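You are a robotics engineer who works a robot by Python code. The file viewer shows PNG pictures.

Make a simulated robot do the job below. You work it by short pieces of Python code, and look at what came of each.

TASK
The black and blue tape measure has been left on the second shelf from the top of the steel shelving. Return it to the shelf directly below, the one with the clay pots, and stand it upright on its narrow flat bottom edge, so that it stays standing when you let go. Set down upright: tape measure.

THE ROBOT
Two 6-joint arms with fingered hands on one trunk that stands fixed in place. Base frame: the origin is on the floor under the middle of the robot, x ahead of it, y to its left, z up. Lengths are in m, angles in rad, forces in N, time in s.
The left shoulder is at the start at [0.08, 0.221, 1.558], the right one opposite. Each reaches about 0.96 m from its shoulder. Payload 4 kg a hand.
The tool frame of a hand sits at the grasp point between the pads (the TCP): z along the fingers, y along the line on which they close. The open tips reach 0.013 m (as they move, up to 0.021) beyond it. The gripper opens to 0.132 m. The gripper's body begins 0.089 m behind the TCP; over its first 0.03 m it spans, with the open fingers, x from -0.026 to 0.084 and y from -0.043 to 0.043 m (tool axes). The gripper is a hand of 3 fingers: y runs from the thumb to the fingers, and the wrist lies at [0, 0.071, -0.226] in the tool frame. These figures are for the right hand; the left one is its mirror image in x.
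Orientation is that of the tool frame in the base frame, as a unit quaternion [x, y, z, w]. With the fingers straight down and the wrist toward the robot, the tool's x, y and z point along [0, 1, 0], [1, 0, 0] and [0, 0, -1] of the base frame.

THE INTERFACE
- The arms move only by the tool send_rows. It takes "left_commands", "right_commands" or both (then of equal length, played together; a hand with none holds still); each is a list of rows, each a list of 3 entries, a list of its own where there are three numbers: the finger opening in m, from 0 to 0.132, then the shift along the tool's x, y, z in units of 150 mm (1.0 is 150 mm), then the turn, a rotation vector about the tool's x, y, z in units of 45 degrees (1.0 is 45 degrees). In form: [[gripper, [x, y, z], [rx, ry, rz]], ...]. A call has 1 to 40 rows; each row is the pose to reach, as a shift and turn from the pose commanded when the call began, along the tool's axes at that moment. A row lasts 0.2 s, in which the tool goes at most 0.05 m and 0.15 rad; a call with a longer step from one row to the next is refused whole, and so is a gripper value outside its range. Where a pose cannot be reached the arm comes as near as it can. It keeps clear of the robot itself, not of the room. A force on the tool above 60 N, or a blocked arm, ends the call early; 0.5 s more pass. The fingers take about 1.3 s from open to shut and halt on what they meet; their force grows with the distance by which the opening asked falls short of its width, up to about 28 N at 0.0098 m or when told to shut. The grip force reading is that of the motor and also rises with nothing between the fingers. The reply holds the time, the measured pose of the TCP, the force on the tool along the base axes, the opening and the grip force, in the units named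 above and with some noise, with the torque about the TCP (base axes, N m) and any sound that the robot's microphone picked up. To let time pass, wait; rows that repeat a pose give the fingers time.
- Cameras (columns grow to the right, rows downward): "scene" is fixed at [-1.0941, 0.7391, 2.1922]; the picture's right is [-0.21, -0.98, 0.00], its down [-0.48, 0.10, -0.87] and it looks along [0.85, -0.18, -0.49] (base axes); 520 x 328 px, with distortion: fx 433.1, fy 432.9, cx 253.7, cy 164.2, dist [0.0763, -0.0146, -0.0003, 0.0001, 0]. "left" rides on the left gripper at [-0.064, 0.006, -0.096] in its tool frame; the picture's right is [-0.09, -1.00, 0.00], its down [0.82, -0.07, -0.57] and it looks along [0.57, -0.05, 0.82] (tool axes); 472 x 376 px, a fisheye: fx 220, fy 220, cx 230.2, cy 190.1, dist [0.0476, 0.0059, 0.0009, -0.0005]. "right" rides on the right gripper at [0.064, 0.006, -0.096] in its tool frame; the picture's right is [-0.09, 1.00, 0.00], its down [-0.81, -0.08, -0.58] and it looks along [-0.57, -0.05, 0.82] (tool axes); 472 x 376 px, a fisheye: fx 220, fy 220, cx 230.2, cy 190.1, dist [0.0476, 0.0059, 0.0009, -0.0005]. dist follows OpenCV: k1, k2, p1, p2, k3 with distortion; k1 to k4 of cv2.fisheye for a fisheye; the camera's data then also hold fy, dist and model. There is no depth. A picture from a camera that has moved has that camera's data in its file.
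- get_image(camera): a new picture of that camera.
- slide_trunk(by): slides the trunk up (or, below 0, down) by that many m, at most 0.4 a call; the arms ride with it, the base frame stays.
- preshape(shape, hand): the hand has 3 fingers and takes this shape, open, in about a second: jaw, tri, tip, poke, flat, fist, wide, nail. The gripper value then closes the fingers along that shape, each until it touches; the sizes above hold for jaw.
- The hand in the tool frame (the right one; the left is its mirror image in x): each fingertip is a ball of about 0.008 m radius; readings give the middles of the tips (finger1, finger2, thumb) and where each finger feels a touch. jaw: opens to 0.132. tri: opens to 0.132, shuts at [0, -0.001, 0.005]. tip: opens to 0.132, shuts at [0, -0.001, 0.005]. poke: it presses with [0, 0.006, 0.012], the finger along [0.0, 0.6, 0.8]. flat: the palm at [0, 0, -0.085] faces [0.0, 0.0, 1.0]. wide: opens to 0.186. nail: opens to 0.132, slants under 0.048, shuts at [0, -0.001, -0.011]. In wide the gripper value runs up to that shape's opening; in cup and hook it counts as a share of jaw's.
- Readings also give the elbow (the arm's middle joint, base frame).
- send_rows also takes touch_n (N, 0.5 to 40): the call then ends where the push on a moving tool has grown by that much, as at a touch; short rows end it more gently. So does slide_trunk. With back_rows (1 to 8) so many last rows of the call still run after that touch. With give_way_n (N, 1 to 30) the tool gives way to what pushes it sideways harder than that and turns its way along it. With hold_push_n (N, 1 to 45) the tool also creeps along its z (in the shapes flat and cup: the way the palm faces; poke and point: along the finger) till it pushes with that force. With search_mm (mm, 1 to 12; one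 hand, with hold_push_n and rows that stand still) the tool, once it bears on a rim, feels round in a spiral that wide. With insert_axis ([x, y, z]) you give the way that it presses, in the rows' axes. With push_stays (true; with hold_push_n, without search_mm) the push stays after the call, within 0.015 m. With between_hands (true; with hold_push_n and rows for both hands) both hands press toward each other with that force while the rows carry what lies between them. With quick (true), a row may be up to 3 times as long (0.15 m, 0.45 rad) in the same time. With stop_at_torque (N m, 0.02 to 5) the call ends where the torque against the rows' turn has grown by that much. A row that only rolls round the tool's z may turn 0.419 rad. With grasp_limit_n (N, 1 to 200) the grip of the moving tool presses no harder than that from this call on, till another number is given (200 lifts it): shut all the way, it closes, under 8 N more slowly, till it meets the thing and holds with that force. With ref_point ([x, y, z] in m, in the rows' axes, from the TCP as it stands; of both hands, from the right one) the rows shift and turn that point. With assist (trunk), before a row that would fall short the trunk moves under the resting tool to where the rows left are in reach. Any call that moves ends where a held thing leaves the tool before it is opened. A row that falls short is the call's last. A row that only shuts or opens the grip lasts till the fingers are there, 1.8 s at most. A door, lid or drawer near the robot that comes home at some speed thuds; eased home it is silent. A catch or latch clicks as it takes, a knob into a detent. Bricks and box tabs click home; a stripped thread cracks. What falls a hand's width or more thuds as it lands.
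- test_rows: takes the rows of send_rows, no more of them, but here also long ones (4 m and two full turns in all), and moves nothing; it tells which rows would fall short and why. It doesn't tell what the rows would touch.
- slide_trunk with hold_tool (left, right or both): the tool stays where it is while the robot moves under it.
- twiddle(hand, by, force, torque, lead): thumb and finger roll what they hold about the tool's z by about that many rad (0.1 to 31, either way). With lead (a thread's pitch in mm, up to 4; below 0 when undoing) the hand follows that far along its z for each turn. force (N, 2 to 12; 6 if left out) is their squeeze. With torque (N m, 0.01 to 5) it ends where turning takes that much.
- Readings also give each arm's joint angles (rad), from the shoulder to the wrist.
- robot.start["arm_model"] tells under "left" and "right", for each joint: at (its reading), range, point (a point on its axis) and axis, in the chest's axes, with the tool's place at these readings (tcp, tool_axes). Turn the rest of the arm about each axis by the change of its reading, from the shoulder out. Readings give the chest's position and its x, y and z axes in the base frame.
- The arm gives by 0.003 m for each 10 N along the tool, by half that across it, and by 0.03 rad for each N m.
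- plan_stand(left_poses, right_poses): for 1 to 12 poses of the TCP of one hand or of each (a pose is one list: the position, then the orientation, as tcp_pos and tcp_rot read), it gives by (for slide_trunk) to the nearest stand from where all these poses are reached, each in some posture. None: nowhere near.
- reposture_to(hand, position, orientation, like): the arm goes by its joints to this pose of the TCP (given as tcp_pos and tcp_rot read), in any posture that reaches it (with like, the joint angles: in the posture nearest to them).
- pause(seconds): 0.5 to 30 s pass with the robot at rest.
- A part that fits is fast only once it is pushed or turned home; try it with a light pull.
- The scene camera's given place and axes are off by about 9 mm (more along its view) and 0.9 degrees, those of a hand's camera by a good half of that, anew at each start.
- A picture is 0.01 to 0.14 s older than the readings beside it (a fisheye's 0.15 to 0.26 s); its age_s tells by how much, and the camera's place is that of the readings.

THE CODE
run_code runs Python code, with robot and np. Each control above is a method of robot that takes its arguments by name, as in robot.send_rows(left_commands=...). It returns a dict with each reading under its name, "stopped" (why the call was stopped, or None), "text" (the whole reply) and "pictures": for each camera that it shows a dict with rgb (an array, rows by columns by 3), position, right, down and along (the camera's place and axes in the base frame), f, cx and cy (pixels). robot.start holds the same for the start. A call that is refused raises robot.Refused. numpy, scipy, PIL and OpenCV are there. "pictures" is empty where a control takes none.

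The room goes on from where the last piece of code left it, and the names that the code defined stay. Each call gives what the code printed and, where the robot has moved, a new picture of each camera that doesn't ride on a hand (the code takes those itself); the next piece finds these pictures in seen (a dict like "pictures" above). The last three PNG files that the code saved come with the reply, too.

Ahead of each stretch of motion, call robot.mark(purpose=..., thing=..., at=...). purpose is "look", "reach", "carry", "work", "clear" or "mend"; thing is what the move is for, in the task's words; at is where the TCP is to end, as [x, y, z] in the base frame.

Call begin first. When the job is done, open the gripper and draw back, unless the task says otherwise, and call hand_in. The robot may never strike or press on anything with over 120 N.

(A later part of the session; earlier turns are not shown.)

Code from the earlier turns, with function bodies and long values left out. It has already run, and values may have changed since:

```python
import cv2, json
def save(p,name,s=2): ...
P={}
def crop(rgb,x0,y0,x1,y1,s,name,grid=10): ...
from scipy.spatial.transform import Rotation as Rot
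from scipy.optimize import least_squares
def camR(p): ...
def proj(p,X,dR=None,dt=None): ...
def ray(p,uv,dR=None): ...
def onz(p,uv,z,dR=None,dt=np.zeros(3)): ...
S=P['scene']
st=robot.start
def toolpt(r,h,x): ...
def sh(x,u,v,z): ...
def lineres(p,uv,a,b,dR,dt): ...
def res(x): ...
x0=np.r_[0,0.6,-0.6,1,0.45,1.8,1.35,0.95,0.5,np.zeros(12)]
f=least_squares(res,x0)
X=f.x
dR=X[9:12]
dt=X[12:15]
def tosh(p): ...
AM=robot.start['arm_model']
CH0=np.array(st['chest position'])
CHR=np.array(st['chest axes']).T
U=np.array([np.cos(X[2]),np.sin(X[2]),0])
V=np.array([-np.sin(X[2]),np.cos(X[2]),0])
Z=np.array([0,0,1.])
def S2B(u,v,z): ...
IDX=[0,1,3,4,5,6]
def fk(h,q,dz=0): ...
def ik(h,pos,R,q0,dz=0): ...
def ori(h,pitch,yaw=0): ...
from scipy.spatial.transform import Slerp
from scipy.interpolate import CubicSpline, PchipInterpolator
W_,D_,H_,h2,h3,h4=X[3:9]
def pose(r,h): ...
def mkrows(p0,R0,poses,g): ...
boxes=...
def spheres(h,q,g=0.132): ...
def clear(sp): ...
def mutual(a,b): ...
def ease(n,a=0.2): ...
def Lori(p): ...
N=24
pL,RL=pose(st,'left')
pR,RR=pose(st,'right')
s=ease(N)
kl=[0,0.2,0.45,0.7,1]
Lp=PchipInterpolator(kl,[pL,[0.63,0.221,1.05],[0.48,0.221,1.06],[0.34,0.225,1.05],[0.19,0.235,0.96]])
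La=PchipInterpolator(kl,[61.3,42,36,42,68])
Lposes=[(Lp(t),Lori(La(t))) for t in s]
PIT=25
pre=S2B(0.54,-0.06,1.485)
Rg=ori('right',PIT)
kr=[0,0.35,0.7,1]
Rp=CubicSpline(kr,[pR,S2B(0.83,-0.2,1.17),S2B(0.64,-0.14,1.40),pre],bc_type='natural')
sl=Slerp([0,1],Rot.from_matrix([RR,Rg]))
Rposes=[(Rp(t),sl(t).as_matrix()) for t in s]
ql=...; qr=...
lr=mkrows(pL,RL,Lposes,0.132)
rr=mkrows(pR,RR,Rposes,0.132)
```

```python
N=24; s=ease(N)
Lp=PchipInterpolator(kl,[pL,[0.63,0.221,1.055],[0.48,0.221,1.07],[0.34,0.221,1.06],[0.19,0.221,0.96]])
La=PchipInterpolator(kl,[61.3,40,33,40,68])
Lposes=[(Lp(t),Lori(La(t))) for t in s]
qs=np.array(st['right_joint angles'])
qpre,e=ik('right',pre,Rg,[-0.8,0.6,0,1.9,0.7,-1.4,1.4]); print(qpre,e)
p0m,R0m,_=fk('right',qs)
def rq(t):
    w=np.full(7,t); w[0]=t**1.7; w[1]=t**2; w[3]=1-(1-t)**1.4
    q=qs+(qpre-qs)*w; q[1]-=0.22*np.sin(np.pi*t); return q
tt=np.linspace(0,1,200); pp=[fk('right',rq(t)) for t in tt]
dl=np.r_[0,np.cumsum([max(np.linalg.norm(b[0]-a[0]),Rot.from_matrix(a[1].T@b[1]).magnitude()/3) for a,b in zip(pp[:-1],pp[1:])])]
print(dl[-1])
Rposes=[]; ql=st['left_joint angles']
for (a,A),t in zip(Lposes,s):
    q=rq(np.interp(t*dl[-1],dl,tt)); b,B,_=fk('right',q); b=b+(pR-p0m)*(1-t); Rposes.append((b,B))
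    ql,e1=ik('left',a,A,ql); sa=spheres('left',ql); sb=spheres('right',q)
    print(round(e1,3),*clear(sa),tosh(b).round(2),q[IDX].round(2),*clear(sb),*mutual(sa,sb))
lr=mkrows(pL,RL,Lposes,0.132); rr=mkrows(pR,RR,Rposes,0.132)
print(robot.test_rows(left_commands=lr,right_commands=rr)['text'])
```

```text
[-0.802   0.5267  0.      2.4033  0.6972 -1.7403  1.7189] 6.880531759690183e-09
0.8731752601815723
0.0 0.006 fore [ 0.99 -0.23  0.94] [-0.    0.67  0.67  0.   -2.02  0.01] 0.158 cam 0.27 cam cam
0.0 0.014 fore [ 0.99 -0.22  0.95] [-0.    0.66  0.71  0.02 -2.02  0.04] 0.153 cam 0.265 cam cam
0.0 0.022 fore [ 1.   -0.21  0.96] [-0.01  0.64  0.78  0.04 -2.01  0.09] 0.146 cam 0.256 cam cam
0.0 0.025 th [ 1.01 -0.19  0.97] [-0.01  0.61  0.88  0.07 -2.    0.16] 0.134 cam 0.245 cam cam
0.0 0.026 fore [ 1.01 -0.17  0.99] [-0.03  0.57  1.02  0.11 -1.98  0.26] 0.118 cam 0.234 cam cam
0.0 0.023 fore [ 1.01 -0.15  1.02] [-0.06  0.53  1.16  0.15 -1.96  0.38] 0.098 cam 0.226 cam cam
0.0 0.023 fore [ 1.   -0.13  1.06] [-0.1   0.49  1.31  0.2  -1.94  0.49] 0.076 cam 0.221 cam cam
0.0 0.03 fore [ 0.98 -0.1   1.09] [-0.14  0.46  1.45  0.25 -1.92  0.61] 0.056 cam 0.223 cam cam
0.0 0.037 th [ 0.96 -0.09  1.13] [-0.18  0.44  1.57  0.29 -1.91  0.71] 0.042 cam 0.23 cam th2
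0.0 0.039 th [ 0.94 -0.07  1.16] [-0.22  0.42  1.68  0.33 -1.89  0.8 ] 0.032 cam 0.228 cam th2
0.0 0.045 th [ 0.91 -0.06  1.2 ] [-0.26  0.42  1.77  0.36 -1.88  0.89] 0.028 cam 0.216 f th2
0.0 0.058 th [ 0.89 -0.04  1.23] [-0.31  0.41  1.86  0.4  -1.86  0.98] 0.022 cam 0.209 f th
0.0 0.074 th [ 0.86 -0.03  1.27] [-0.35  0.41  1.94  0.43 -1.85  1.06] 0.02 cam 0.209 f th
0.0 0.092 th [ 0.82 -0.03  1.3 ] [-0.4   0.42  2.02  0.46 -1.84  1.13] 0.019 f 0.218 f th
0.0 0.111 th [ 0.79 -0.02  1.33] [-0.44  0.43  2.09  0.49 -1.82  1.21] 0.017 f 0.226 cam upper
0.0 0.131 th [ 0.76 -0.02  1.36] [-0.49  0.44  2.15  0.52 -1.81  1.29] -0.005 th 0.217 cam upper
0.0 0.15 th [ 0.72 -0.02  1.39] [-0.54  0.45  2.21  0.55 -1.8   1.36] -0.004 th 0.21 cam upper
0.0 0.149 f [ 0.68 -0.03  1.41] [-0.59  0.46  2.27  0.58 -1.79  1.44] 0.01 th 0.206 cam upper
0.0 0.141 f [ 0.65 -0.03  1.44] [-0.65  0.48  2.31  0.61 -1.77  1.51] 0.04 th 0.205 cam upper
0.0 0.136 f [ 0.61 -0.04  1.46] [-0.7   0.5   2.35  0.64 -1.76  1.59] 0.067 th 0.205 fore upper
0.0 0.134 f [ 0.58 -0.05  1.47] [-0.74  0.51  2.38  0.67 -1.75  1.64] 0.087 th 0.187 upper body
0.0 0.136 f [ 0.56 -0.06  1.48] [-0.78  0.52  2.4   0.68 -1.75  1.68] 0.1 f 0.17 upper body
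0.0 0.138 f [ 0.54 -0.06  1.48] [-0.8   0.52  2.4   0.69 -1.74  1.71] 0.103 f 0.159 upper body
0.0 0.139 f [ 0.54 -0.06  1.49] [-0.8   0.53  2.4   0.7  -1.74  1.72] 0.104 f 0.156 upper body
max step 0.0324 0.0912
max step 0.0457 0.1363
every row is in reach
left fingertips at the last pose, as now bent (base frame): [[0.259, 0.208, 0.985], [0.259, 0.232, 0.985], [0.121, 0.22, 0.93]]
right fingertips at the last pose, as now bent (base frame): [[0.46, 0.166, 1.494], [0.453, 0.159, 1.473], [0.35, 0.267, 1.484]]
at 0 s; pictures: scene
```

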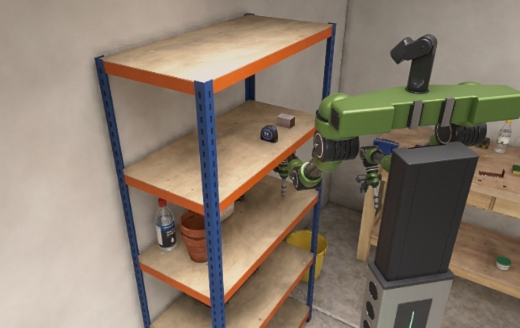

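```python
PIT=20; Rg=ori('right',PIT); pre=S2B(0.545,-0.055,1.475)
qpre,e=ik('right',pre,Rg,qpre); print(qpre,e)
def rq(t):
    w=np.full(7,t); w[0]=t**1.9; w[1]=t**2; w[3]=1-(1-t)**1.9; w[5]=1-(1-t)**2
    q=qs+(qpre-qs)*w; q[1]-=0.46*np.sin(np.pi*t**0.95); q[3]+=0.06*np.sin(np.pi*t); return q
tt=np.linspace(0,1,200); pp=[fk('right',rq(t)) for t in tt]
dl=np.r_[0,np.cumsum([max(np.linalg.norm(b[0]-a[0]),Rot.from_matrix(a[1].T@b[1]).magnitude()/3) for a,b in zip(pp[:-1],pp[1:])])]
print(dl[-1])
N=26; s=ease(N); Lposes=[(Lp(t),Lori(La(t))) for t in s]
Rposes=[]; ql=st['left_joint angles']
for (a,A),t in zip(Lposes,s):
    q=rq(np.interp(t*dl[-1],dl,tt)); b,B,_=fk('right',q); b=b+(pR-p0m)*(1-t); Rposes.append((b,B))
    ql,e1=ik('left',a,A,ql); sa=spheres('left',ql); sb=spheres('right',q)
    print(round(e1,3),*clear(sa),tosh(b).round(2),q[IDX].round(2),*clear(sb),*mutual(sa,sb))
lr=mkrows(pL,RL,Lposes,0.132); rr=mkrows(pR,RR,Rposes,0.132)
print(robot.test_rows(left_commands=lr,right_commands=rr)['text'])
```

```text
[-0.7868  0.4374  0.      2.4133  0.6999 -1.6153  1.6079] 4.451482353847632e-09
0.9050425946327829
0.0 0.006 fore [ 0.98 -0.23  0.94] [-0.    0.67  0.67  0.   -2.02  0.01] 0.159 cam 0.271 cam cam
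0.0 0.013 fore [ 0.99 -0.22  0.94] [-0.    0.64  0.71  0.01 -2.01  0.03] 0.157 cam 0.268 cam cam
0.0 0.021 fore [ 0.99 -0.22  0.94] [-0.    0.61  0.79  0.03 -1.99  0.06] 0.154 cam 0.263 cam cam
0.0 0.024 th [ 1.   -0.21  0.95] [-0.    0.56  0.89  0.05 -1.97  0.11] 0.149 cam 0.257 cam cam
0.0 0.026 th [ 1.   -0.2   0.95] [-0.01  0.5   1.02  0.08 -1.94  0.18] 0.143 cam 0.249 cam cam
0.0 0.023 fore [ 1.   -0.19  0.97] [-0.02  0.43  1.18  0.11 -1.9   0.26] 0.136 cam 0.24 cam cam
0.0 0.023 fore [ 0.99 -0.18  0.99] [-0.04  0.36  1.33  0.15 -1.87  0.34] 0.128 cam 0.231 cam cam
0.0 0.025 fore [ 0.98 -0.17  1.02] [-0.06  0.3   1.49  0.19 -1.83  0.43] 0.121 cam 0.224 cam cam
0.0 0.034 fore [ 0.97 -0.16  1.05] [-0.09  0.24  1.64  0.23 -1.8   0.53] 0.114 cam 0.218 cam cam
0.0 0.037 th [ 0.95 -0.14  1.09] [-0.13  0.2   1.77  0.27 -1.77  0.62] 0.109 cam 0.218 cam cam
0.0 0.039 th [ 0.93 -0.13  1.13] [-0.16  0.17  1.89  0.31 -1.74  0.71] 0.104 cam 0.225 cam cam
0.0 0.046 th [ 0.91 -0.12  1.17] [-0.2   0.16  1.98  0.34 -1.72  0.79] 0.102 cam 0.226 cam th2
0.0 0.058 th [ 0.89 -0.11  1.2 ] [-0.24  0.15  2.07  0.38 -1.7   0.86] 0.09 th 0.225 f th2
0.0 0.073 th [ 0.86 -0.1   1.24] [-0.28  0.16  2.14  0.41 -1.69  0.94] 0.086 th 0.217 f th
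0.0 0.089 th [ 0.84 -0.09  1.27] [-0.33  0.17  2.2   0.44 -1.67  1.01] 0.088 f 0.216 f th
0.0 0.107 th [ 0.81 -0.08  1.3 ] [-0.37  0.19  2.26  0.47 -1.66  1.09] 0.074 th 0.224 f th
0.0 0.125 th [ 0.78 -0.07  1.33] [-0.42  0.21  2.3   0.5  -1.65  1.16] 0.044 th 0.24 f th
0.0 0.143 th [ 0.75 -0.06  1.36] [-0.47  0.24  2.34  0.53 -1.64  1.23] 0.031 th 0.244 cam upper
0.0 0.152 f [ 0.71 -0.06  1.39] [-0.53  0.27  2.37  0.57 -1.63  1.3 ] 0.027 th 0.232 cam upper
0.0 0.145 f [ 0.68 -0.05  1.41] [-0.58  0.31  2.39  0.6  -1.62  1.37] 0.03 th 0.223 cam upper
0.0 0.139 f [ 0.64 -0.05  1.43] [-0.64  0.34  2.41  0.63 -1.62  1.44] 0.048 th 0.217 cam upper
0.0 0.135 f [ 0.61 -0.05  1.45] [-0.69  0.38  2.42  0.65 -1.62  1.5 ] 0.067 th 0.21 upper body
0.0 0.135 f [ 0.58 -0.05  1.46] [-0.73  0.4   2.42  0.67 -1.62  1.55] 0.082 th 0.189 upper body
0.0 0.136 f [ 0.56 -0.05  1.47] [-0.76  0.42  2.42  0.69 -1.62  1.58] 0.089 f 0.175 upper body
0.0 0.138 f [ 0.55 -0.05  1.47] [-0.78  0.43  2.41  0.7  -1.62  1.6 ] 0.091 f 0.166 upper body
0.0 0.139 f [ 0.54 -0.06  1.48] [-0.79  0.44  2.41  0.7  -1.62  1.61] 0.092 f 0.163 upper body
max step 0.03 0.0837
max step 0.0437 0.1305
every row is in reach
left fingertips at the last pose, as now bent (base frame): [[0.259, 0.208, 0.985], [0.259, 0.232, 0.985], [0.121, 0.22, 0.93]]
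right fingertips at the last pose, as now bent (base frame): [[0.466, 0.165, 1.485], [0.461, 0.16, 1.463], [0.357, 0.267, 1.474]]
at 0 s; pictures: scene
```

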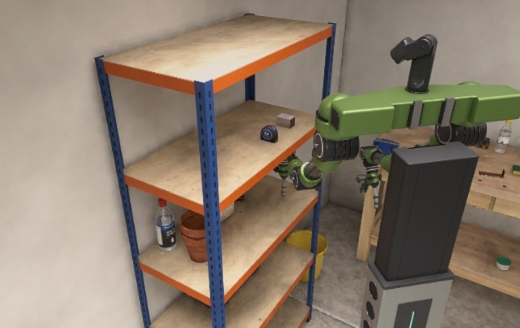

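```python
Rp2=[]; q=qs.copy(); gs=0.132+(0.095-0.132)*np.clip(s*1.6,0,1)
for (b,B),t,g in zip(Rposes,s,gs):
    b=b-V*0.018*np.exp(-((t-0.72)/0.17)**2)*(1 if t<0.999 else 0)*min(1,(1-t)/0.1); Rp2.append((b,B)); q,e=ik('right',b,B,q)
    if t>0.5: print(round(e,3),round(q[3],2),*clear(spheres('right',q,g)))
lr=mkrows(pL,RL,Lposes,0.132); rr=mkrows(pR,RR,Rp2,gs)
t_=robot.test_rows(left_commands=lr,right_commands=rr)['text']; print(t_)
assert t_.startswith('every row')
robot.mark(purpose='reach',thing='tape measure',at=[float(a) for a in pre])
r=robot.send_rows(left_commands=lr,right_commands=rr); print(r['text'])
cmd=(pre.copy(),Rg.copy())
r1=robot.get_image(camera='right'); A1=r1['pictures']['right']; save(A1,'right.png',3)
```

```text
0.0 2.15 0.087 th
0.0 2.23 0.093 f
0.0 2.29 0.083 th
0.0 2.35 0.062 th
0.0 2.39 0.053 th
0.0 2.41 0.046 th
0.0 2.43 0.044 th
0.0 2.43 0.056 th
0.0 2.42 0.071 th
0.0 2.42 0.084 th
0.0 2.42 0.089 f
0.0 2.41 0.091 f
0.0 2.41 0.092 f
max step 0.03 0.0837
max step 0.0442 0.1305
every row is in reach
left fingertips at the last pose, as now bent (base frame): [[0.259, 0.208, 0.985], [0.259, 0.232, 0.985], [0.121, 0.22, 0.93]]
right fingertips at the last pose, as now bent (base frame): [[0.466, 0.165, 1.485], [0.461, 0.16, 1.463], [0.357, 0.267, 1.474]]
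time: 6.6
left_tcp_pos: [0.1879, 0.221, 0.9633]
left_tcp_rot: [0.694, 0.694, 0.134, 0.134]
left_ft_force: [0.1, 0.0, 0.0]
left_torque: [0.0, 0.0, -0.04]
left_width: 0.1321
left_grasp_force: 0.0
left_shape: jaw
left_fingertips: [[-0.0119, 0.0738, 0.0047], [0.0117, 0.074, 0.0052], [-0.0002, -0.0755, 0.0044]]
left_joint angles: [-0.009, -0.813, 0.0, 2.276, 0.003, -1.778, 0.01]
left_elbow: [-0.1671, 0.2231, 1.2742]
right_tcp_pos: [0.4076, 0.2104, 1.4764]
right_tcp_rot: [0.756, 0.315, 0.531, -0.219]
right_ft_force: [-0.2, 0.4, -0.6]
right_torque: [0.02, -0.02, 0.0]
right_width: 0.0974
right_grasp_force: 0.1
right_shape: jaw
right_fingertips: [[0.0114, 0.0549, 0.0055], [-0.0121, 0.055, 0.0064], [-0.0009, -0.0559, 0.0054]]
right_joint angles: [-0.792, 0.436, 0.0, 2.429, 0.695, -1.625, 1.614]
right_elbow: [0.2153, -0.0821, 1.2348]
left joints allow a turn about the tool's z of: [1.92, -0.175]
right joints allow a turn about the tool's z of: [1.396, -0.524]
trunk travel left (down, up): [-0.811, 0.029]
chest position: [0.0009, 0.0021, 1.5582]
chest axes: [[1.0, 0.0, -0.0006], [0.0, 1.0, -0.0008], [0.0006, 0.0008, 1.0]]
at 7 s; pictures: scene, right.png
```

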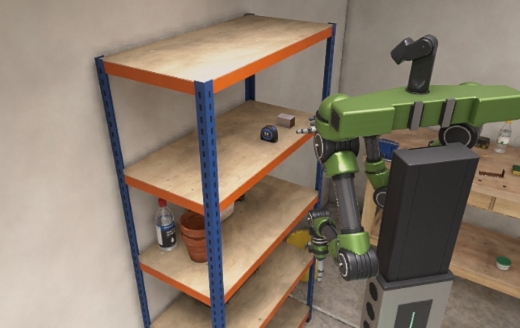

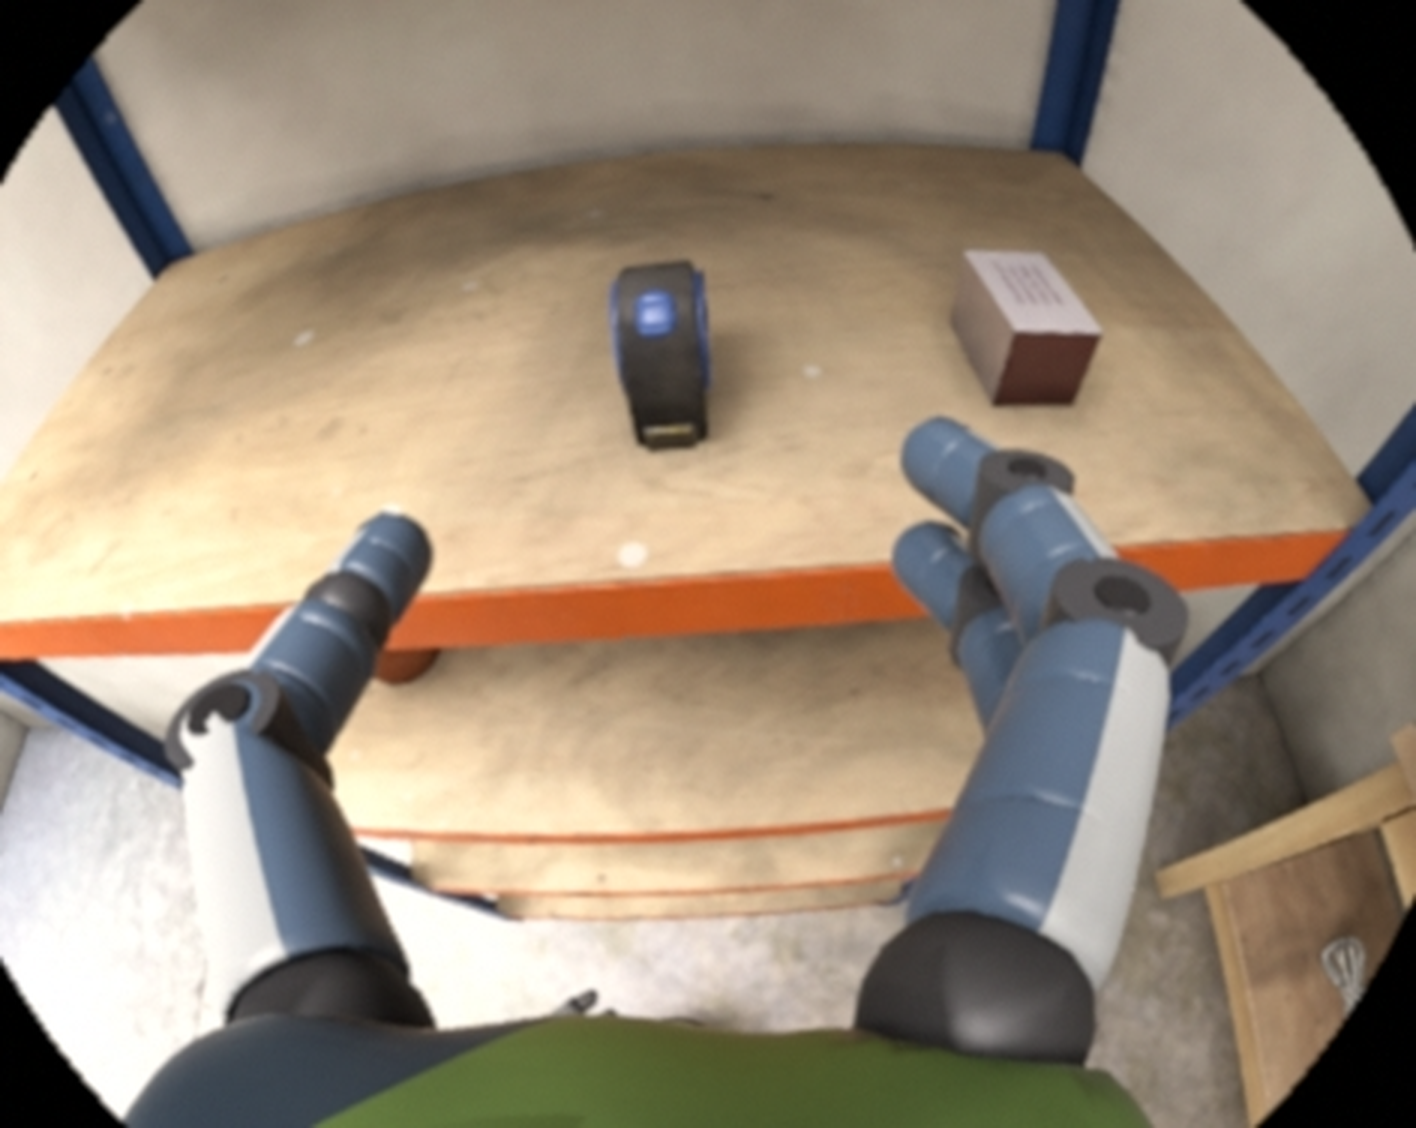

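```python
def avgpic(c,n=6):
    rs=[robot.get_image(camera=c) for i in range(n)]; ps=[x['pictures'][c] for x in rs]; p=dict(ps[-1])
    p['rgb']=np.mean([x['rgb'].astype(float) for x in ps],0).astype(np.uint8)
    for k in ['position','right','down','along']: p[k]=np.mean([x[k] for x in ps],0)
    return p,rs[-1]
A1,r1=avgpic('right')
print({k:v for k,v in A1.items() if k!='rgb'})
tips=[toolpt(r,'right',t) for t in r['right_fingertips']]
print(proj(A1,tips)); print(proj(A1,[S2B(0,D_,h2),S2B(W_,D_,h2),S2B(W_,0,h2)]))
crop(A1['rgb'],190,75,260,160,12,'c1.png')
crop(A1['rgb'],100,125,350,215,6,'c2.png')
crop(A1['rgb'],300,35,472,200,7,'c3.png')
for uv in [(212,147),(235,145.5),(331.5,134),(358,134)]:
    print(tosh(onz(A1,uv,h2)))
for uv in [(60,203),(200,194.5),(280,187.5),(440,177)]: print(tosh(onz(A1,uv,h2)))
for uv in [(130,277),(200,278),(300,271)]: print(tosh(onz(A1,uv,h3)))
```

```text
{'position': array([0.3633, 0.1576, 1.5682]), 'right': array([ 0.6835, -0.7251, -0.0836]), 'down': array([-0.6291, -0.527 , -0.5715]), 'along': array([ 0.3704,  0.4432, -0.8164]), 'f': 220.0, 'cx': 230.2, 'cy': 190.1, 'fy': 220.0, 'dist': array([ 0.0476,  0.0059,  0.0009, -0.0005]), 'model': 'fisheye', 'age_s': 0.199}
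[[329.7868 153.0255]
 [323.6689 188.089 ]
 [135.2868 187.7747]]
[[ 53.4676  87.9142]
 [357.3949  48.6079]
 [471.7493 176.4221]]
[0.5161 0.0764 1.3769]
[0.5453 0.0756 1.3769]
[0.6769 0.0878 1.3769]
[0.7182 0.0869 1.3769]
[0.3062 0.0074 1.3769]
[0.5045 0.005  1.3769]
[0.5903 0.0064 1.3769]
[0.8205 0.0037 1.3769]
[0.1969 0.0109 0.9557]
[0.4167 0.0112 0.9557]
[0.6974 0.0116 0.9557]
at 7 s; pictures: c1.png, c2.png, c3.png
```

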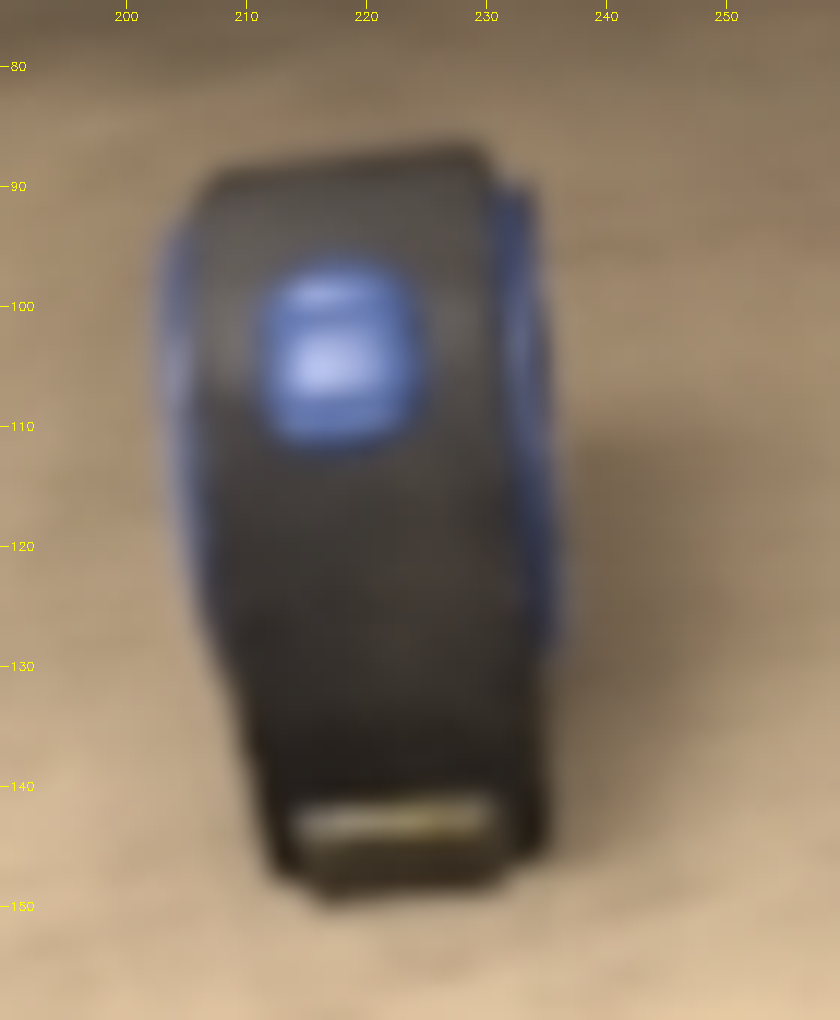

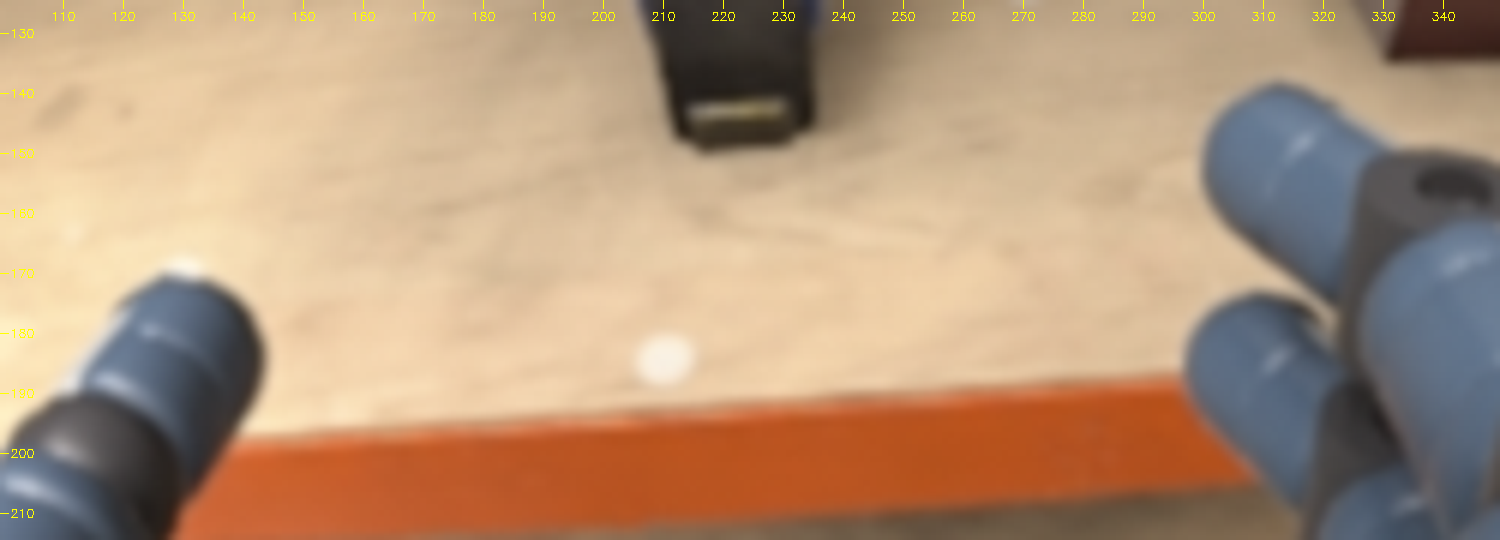

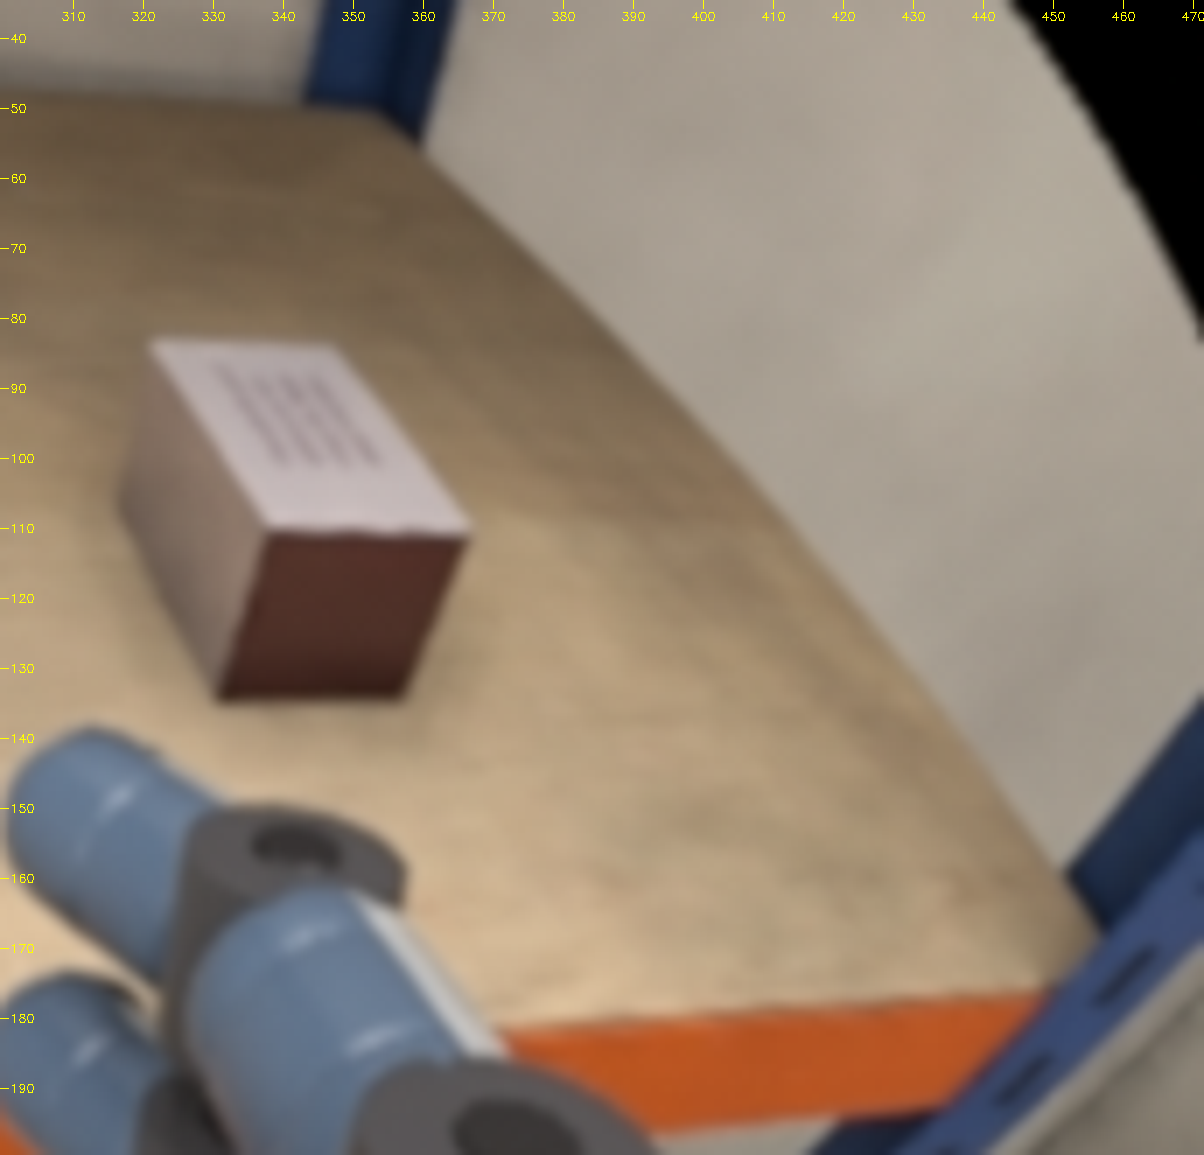

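```python
def fixcam(p,m):
    R=camR(p); q=dict(p); R2=R@Rot.from_rotvec(m[:3]).as_matrix()
    q['right'],q['down'],q['along']=R2.T; q['position']=p['position']+R@m[3:6]; return q
z3=np.zeros(3)
tips0=[toolpt(st,'right',t) for t in st['right_fingertips']]
def res2(y):
    x=y[:21]; m=y[21:27]; o=list(res(x)); A=fixcam(A1,m); A0=fixcam(P['right'],m); Wd,Dd,Hh,a2,a3,a4=x[3:9]; e=.003
    o[31:33]=list((proj(A0,sh(x,Wd,0,0))[0]-(250,15))/1.5)
    o+=list((proj(A,tips)-[(313.5,152),(309.5,185.5),(130,183.5)]).ravel()/1.0)
    for uv in [(60,203),(150,197),(200,194),(280,187.7),(380,181),(440,177)]: o.append(lineres(A,uv,sh(x,0,e,a2),sh(x,Wd,e,a2),z3,z3))
    for uv in [(130,277),(200,278),(300,271)]: o.append(lineres(A,uv,sh(x,0,e,a3),sh(x,Wd,e,a3),z3,z3))
    for uv in [(360,56),(402,100),(451,158)]: o.append(lineres(A,uv,sh(x,Wd-e,0,a2),sh(x,Wd-e,Dd,a2),z3,z3))
    o+=list(proj(A,sh(x,Wd-e,Dd-e,a2))[0]-(353,50))
    o+=list((proj(A,sh(x,e,Dd-e,a2))[0]-(56,88))/2)
    k=27
    for (a,b) in [((289.3,128.3),(330.5,134.7)),((294.4,124.7),(357,134.7)),((276.2,125),(316.3,107)),((273.5,142.6),(212,147.3)),((277.3,140.3),(235,145.5))]:
        w=sh(x,y[k],y[k+1],a2); k+=2
        o+=list(proj(S,w,x[9:12],x[12:15])[0]-a)+list(proj(A,w)[0]-b)
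    o+=list(m[:3]/0.006)+list(m[3:]/np.array([.004,.004,.006]))
    return np.array(o)
y0=np.r_[X,np.zeros(6),.684,.09,.73,.09,.684,.158,.52,.076,.55,.075]
f2=least_squares(res2,y0); Y=f2.x; print(Y,'\n',f2.fun.round(1)); print(np.sqrt(np.diag(np.linalg.inv(f2.jac.T@f2.jac))))
X=Y[:21]; MR=Y[21:27]; dR=X[9:12]; dt=X[12:15]; W_,D_,H_,h2,h3,h4=X[3:9]
U=np.array([np.cos(X[2]),np.sin(X[2]),0]); V=np.array([-np.sin(X[2]),np.cos(X[2]),0])
A=fixcam(A1,MR); Sf=dict(S); Sf['right'],Sf['down'],Sf['along']=(Rot.from_rotvec(dR).as_matrix()@camR(S)).T; Sf['position']=S['position']+dt
def tri(obs):
    M=np.zeros((3,3)); b=np.zeros(3)
    for p,uv in obs:
        d=ray(p,uv); Q=np.eye(3)-np.outer(d,d); M+=Q; b+=Q@p['position']
    return np.linalg.solve(M,b)
print('button',tosh(tri([(Sf,(273,128)),(A,(217.5,104))])))
def onu(p,uv,u):
    d=ray(p,uv); c=p['position']; t=(u-tosh(c)[0])/(d@U); return tosh(c+t*d)
ul=Y[33]
for uv in [(266.6,133.6),(260.5,139),(266,127.5),(267,139.5),(261.3,133),(272,134.5)]: print(uv,onu(Sf,uv,ul-0.002))
for uv,z in [((207,89),.06),((230,86.5),.06),((203,104),.05),((235.5,104),.05)]: print(tosh(onz(A,uv,h2+z)))
print(tosh(r['right_tcp_pos']))
```

```text
[ 0.0664  0.6348 -0.7817  0.8971  0.4462  1.7995  1.3728  0.9522  0.5286  0.0038  0.0023  0.0028  0.0028 -0.0011 -0.0043  0.002  -0.0002 -0.0008
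 -0.0012  0.0017 -0.0007 -0.0017  0.0027 -0.0056  0.0063  0.0018 -0.007   0.6859  0.0882  0.7291  0.0874  0.6858  0.1568  0.5202  0.0756  0.5505
  0.0753] 
 [ 0.  -0.3  0.2  0.5 -0.1 -0.3 -0.2  0.5  0.5 -1.4 -0.3  0.4 -0.3 -0.2 -0.1  0.3 -0.3 -0.1 -0.2  0.6  0.6  0.2 -0.2 -0.4  0.6 -0.4  0.4  0.6 -0.1
 -0.3  0.2 -0.6  0.1  0.1 -0.1  0.3  0.1 -0.4  0.5  0.4  0.3  0.3  0.5 -0.2 -0.7  0.4 -0.  -0.2 -0.4  0.6 -0.2  0.3 -0.4 -0.3 -0.1  0.2  0.7 -0.1
 -0.   0.4 -0.4  0.   0.3  0.2 -0.1 -0.5  0.3 -1.6  0.7  0.2  0.6 -0.5 -0.1  0.4  0.1 -0.1 -0.2  0.1  0.4  0.  -0.1  0.3  0.  -0.1 -0.2 -0.1  0.4
  0.1  0.  -0.2  0.   0.   0.1 -0.3  0.5 -0.9  1.6  0.4 -1.2]
[0.003  0.0028 0.0033 0.0041 0.0035 0.0029 0.0018 0.0035 0.0111 0.0025 0.0022 0.0029 0.0051 0.005  0.0044 0.0046 0.0047 0.0045 0.0028 0.0025 0.0026
 0.0028 0.004  0.0029 0.0007 0.0005 0.0009 0.0038 0.0022 0.0041 0.0023 0.004  0.0029 0.0035 0.002  0.0035 0.002 ]
button [0.5346 0.0869 1.4323]
(266.6, 133.6) [0.5182 0.1082 1.4088]
(260.5, 139) [0.5182 0.1382 1.3757]
(266, 127.5) [0.5182 0.1115 1.436 ]
(267, 139.5) [0.5182 0.1058 1.3819]
(261.3, 133) [0.5182 0.1344 1.4049]
(272, 134.5) [0.5182 0.0819 1.4113]
[0.5205 0.1233 1.4328]
[0.5501 0.1241 1.4328]
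[0.5149 0.1036 1.4228]
[0.5552 0.0967 1.4228]
[ 0.5412 -0.0608  1.4764]
at 7 s; pictures: none, as the robot has not moved
```

```python
G=S2B(0.535,0.104,1.408); Rg=ori('right',PIT)
p0,R0=cmd
s=ease(9,0.3)
sl=Slerp([0,1],Rot.from_matrix([R0,Rg]))
poses=[(p0+(G-p0)*t,sl(t).as_matrix()) for t in s]
rr=mkrows(p0,R0,poses,0.095+(0.072-0.095)*s)
t_=robot.test_rows(right_commands=rr)['text']; assert t_.startswith('every row'),t_
robot.mark(purpose='reach',thing='tape measure',at=[float(a) for a in G])
r=robot.send_rows(right_commands=rr); print(r['text']); cmd=(G.copy(),Rg.copy())
print(tosh(r['right_tcp_pos']), Rot.from_matrix(pose(r,'right')[1]@Rg.T).as_rotvec())
A2,_=avgpic('right',3); save(A2,'right.png',3)
S2,_=avgpic('scene',4); crop(S2['rgb'],245,100,325,160,12,'c1.png')
```

```text
max step 0.0278 0.0002
time: 9.0
left_tcp_pos: [0.1871, 0.2205, 0.9631]
left_tcp_rot: [0.694, 0.695, 0.133, 0.133]
left_ft_force: [0.5, 0.6, -0.6]
left_torque: [0.01, 0.03, -0.03]
left_width: 0.1321
left_grasp_force: 0.0
left_shape: jaw
left_fingertips: [[-0.0119, 0.0738, 0.0047], [0.0117, 0.074, 0.0052], [-0.0002, -0.0755, 0.0044]]
left_joint angles: [-0.019, -0.817, 0.0, 2.278, 0.005, -1.778, 0.019]
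left_elbow: [-0.1663, 0.2243, 1.2731]
right_tcp_pos: [0.5155, 0.3314, 1.4091]
right_tcp_rot: [0.756, 0.315, 0.531, -0.219]
right_ft_force: [0.4, -0.2, -0.7]
right_torque: [-0.01, -0.01, -0.01]
right_width: 0.0725
right_grasp_force: 0.0
right_shape: jaw
right_fingertips: [[0.0115, 0.0441, 0.0046], [-0.0123, 0.0439, 0.0052], [-0.0004, -0.0457, 0.0041]]
right_joint angles: [-0.808, 0.55, 0.0, 1.857, 0.717, -1.269, 1.323]
right_elbow: [0.2345, -0.0559, 1.2602]
right joints allow a turn about the tool's z of: [1.222, -4.712]
trunk travel left (down, up): [-0.811, 0.029]
chest position: [0.0012, 0.0025, 1.5582]
chest axes: [[1.0, 0.0, -0.0008], [0.0, 1.0, -0.0011], [0.0008, 0.0011, 1.0]]
[0.5325 0.1011 1.4091] [-0.0013 -0.0035 -0.0019]
at 9 s; pictures: scene, right.png, c1.png
```

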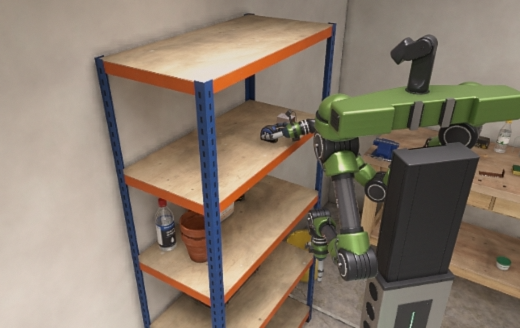

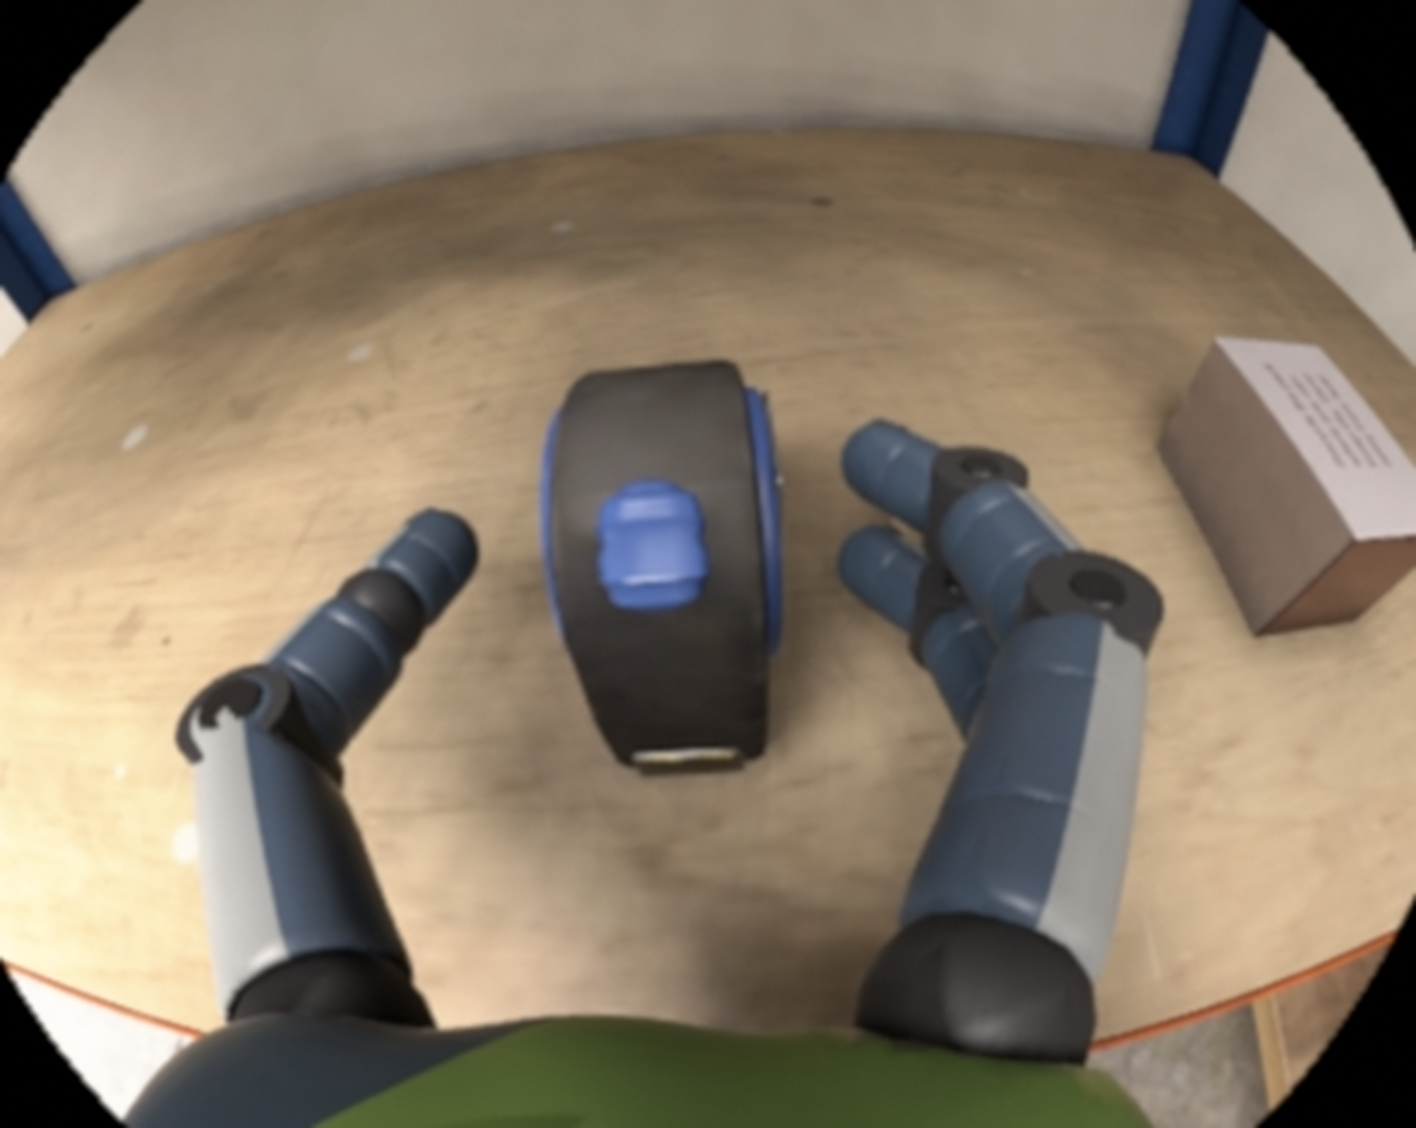

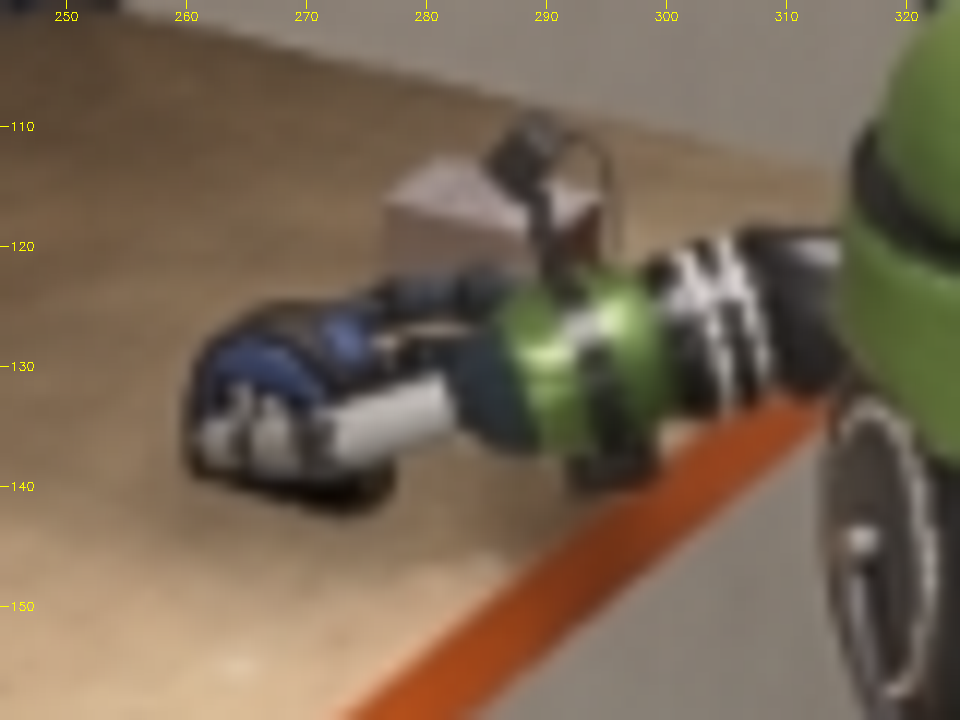

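```python
B=fixcam(A2,MR)
for n,a,b in [('fl',(212,147.3),(206,254)),('fr',(235,145.5),(254.5,251.5)),('hook',(222,142.5),(228,251)),('button',(217.5,104),(217.5,181)),('box',(330.5,134.7),(420,210.5))]:
    print(n,tosh(tri([(A,a),(B,b)])),tosh(onz(B,b,h2)))
print(tosh(onz(B,(180.5,163),h2+0.052)),tosh(onz(B,(259.5,163),h2+0.052)))
for t in r['right_fingertips']: print(tosh(toolpt(r,'right',t)),proj(B,toolpt(r,'right',t))*3,proj(Sf,toolpt(r,'right',t)))
print(tosh(B['position']))
```

```text
fl [0.5201 0.0724 1.3758] [0.5191 0.0734 1.3728]
fr [0.5501 0.0726 1.3754] [0.5498 0.0733 1.3728]
hook [0.5343 0.0709 1.384 ] [0.5331 0.0747 1.3728]
button [0.5343 0.085  1.4323] [0.5264 0.1308 1.3728]
box [0.6869 0.0891 1.3718] [0.6862 0.0888 1.3728]
[0.5139 0.1042 1.4248] [0.5538 0.1    1.4248]
[0.5766 0.1092 1.4185] [[894.8723 466.8806]] [[273.5189 126.5723]]
[0.5764 0.1017 1.3959] [[883.8161 571.2449]] [[274.9108 131.7756]]
[0.4868 0.1049 1.4072] [[436.4182 557.5945]] [[263.3336 136.8951]]
[0.5437 0.0283 1.5058]
at 9 s; pictures: none, as the robot has not moved
```

```python
p0,R0=cmd; G2=p0+U*0.002+V*0.002
rr=mkrows(p0,R0,[(G2,R0)]*3,[0.052,0.0,0.0])
robot.mark(purpose='reach',thing='tape measure',at=[float(a) for a in G2])
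r=robot.send_rows(right_commands=rr,grasp_limit_n=18); print(r['text']); cmd=(G2.copy(),R0.copy())
rG=r; print(tosh(r['right_tcp_pos']))
A3,_=avgpic('right',3); save(A3,'right.png',3)
```

```text
max step 0.0028 0
time: 12.0
left_tcp_pos: [0.1873, 0.2206, 0.9631]
left_tcp_rot: [0.694, 0.695, 0.133, 0.133]
left_ft_force: [-0.2, -0.3, 0.3]
left_mean force: [-0.05, 0.08, -0.24]
left_torque: [-0.01, -0.01, -0.03]
left_width: 0.1321
left_grasp_force: 0.1
left_shape: jaw
left_fingertips: [[-0.0119, 0.0738, 0.0047], [0.0117, 0.074, 0.0052], [-0.0002, -0.0755, 0.0044]]
left_joint angles: [-0.019, -0.817, 0.0, 2.278, 0.005, -1.778, 0.019]
left_elbow: [-0.1663, 0.2243, 1.2731]
right_tcp_pos: [0.5196, 0.3338, 1.4101]
right_tcp_rot: [0.756, 0.315, 0.53, -0.218]
right_ft_force: [-0.3, -0.7, 0.2]
right_mean force: [-0.07, 0.34, 0.04]
right_torque: [-0.03, 0.03, 0.02]
right_width: 0.0274
right_grasp_force: 17.9
right_shape: jaw
right_fingertips: [[0.0118, 0.0233, 0.0052], [-0.0123, 0.0227, 0.0057], [-0.0001, -0.02, 0.0032]]
right_touch: [[0.011, 0.0169, 0.0056], [-0.0124, 0.0184, 0.0043], [0.001, -0.0138, 0.004]]
right_joint angles: [-0.805, 0.555, 0.0, 1.852, 0.721, -1.271, 1.319]
right_elbow: [0.2385, -0.0541, 1.2622]
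right joints allow a turn about the tool's z of: [1.222, -4.712]
trunk travel left (down, up): [-0.811, 0.029]
chest position: [0.0021, 0.0024, 1.5582]
chest axes: [[1.0, 0.0, -0.001], [0.0, 1.0, -0.0013], [0.001, 0.0013, 1.0]]
[0.5337 0.1056 1.4101]
at 12 s; pictures: scene, right.png
```

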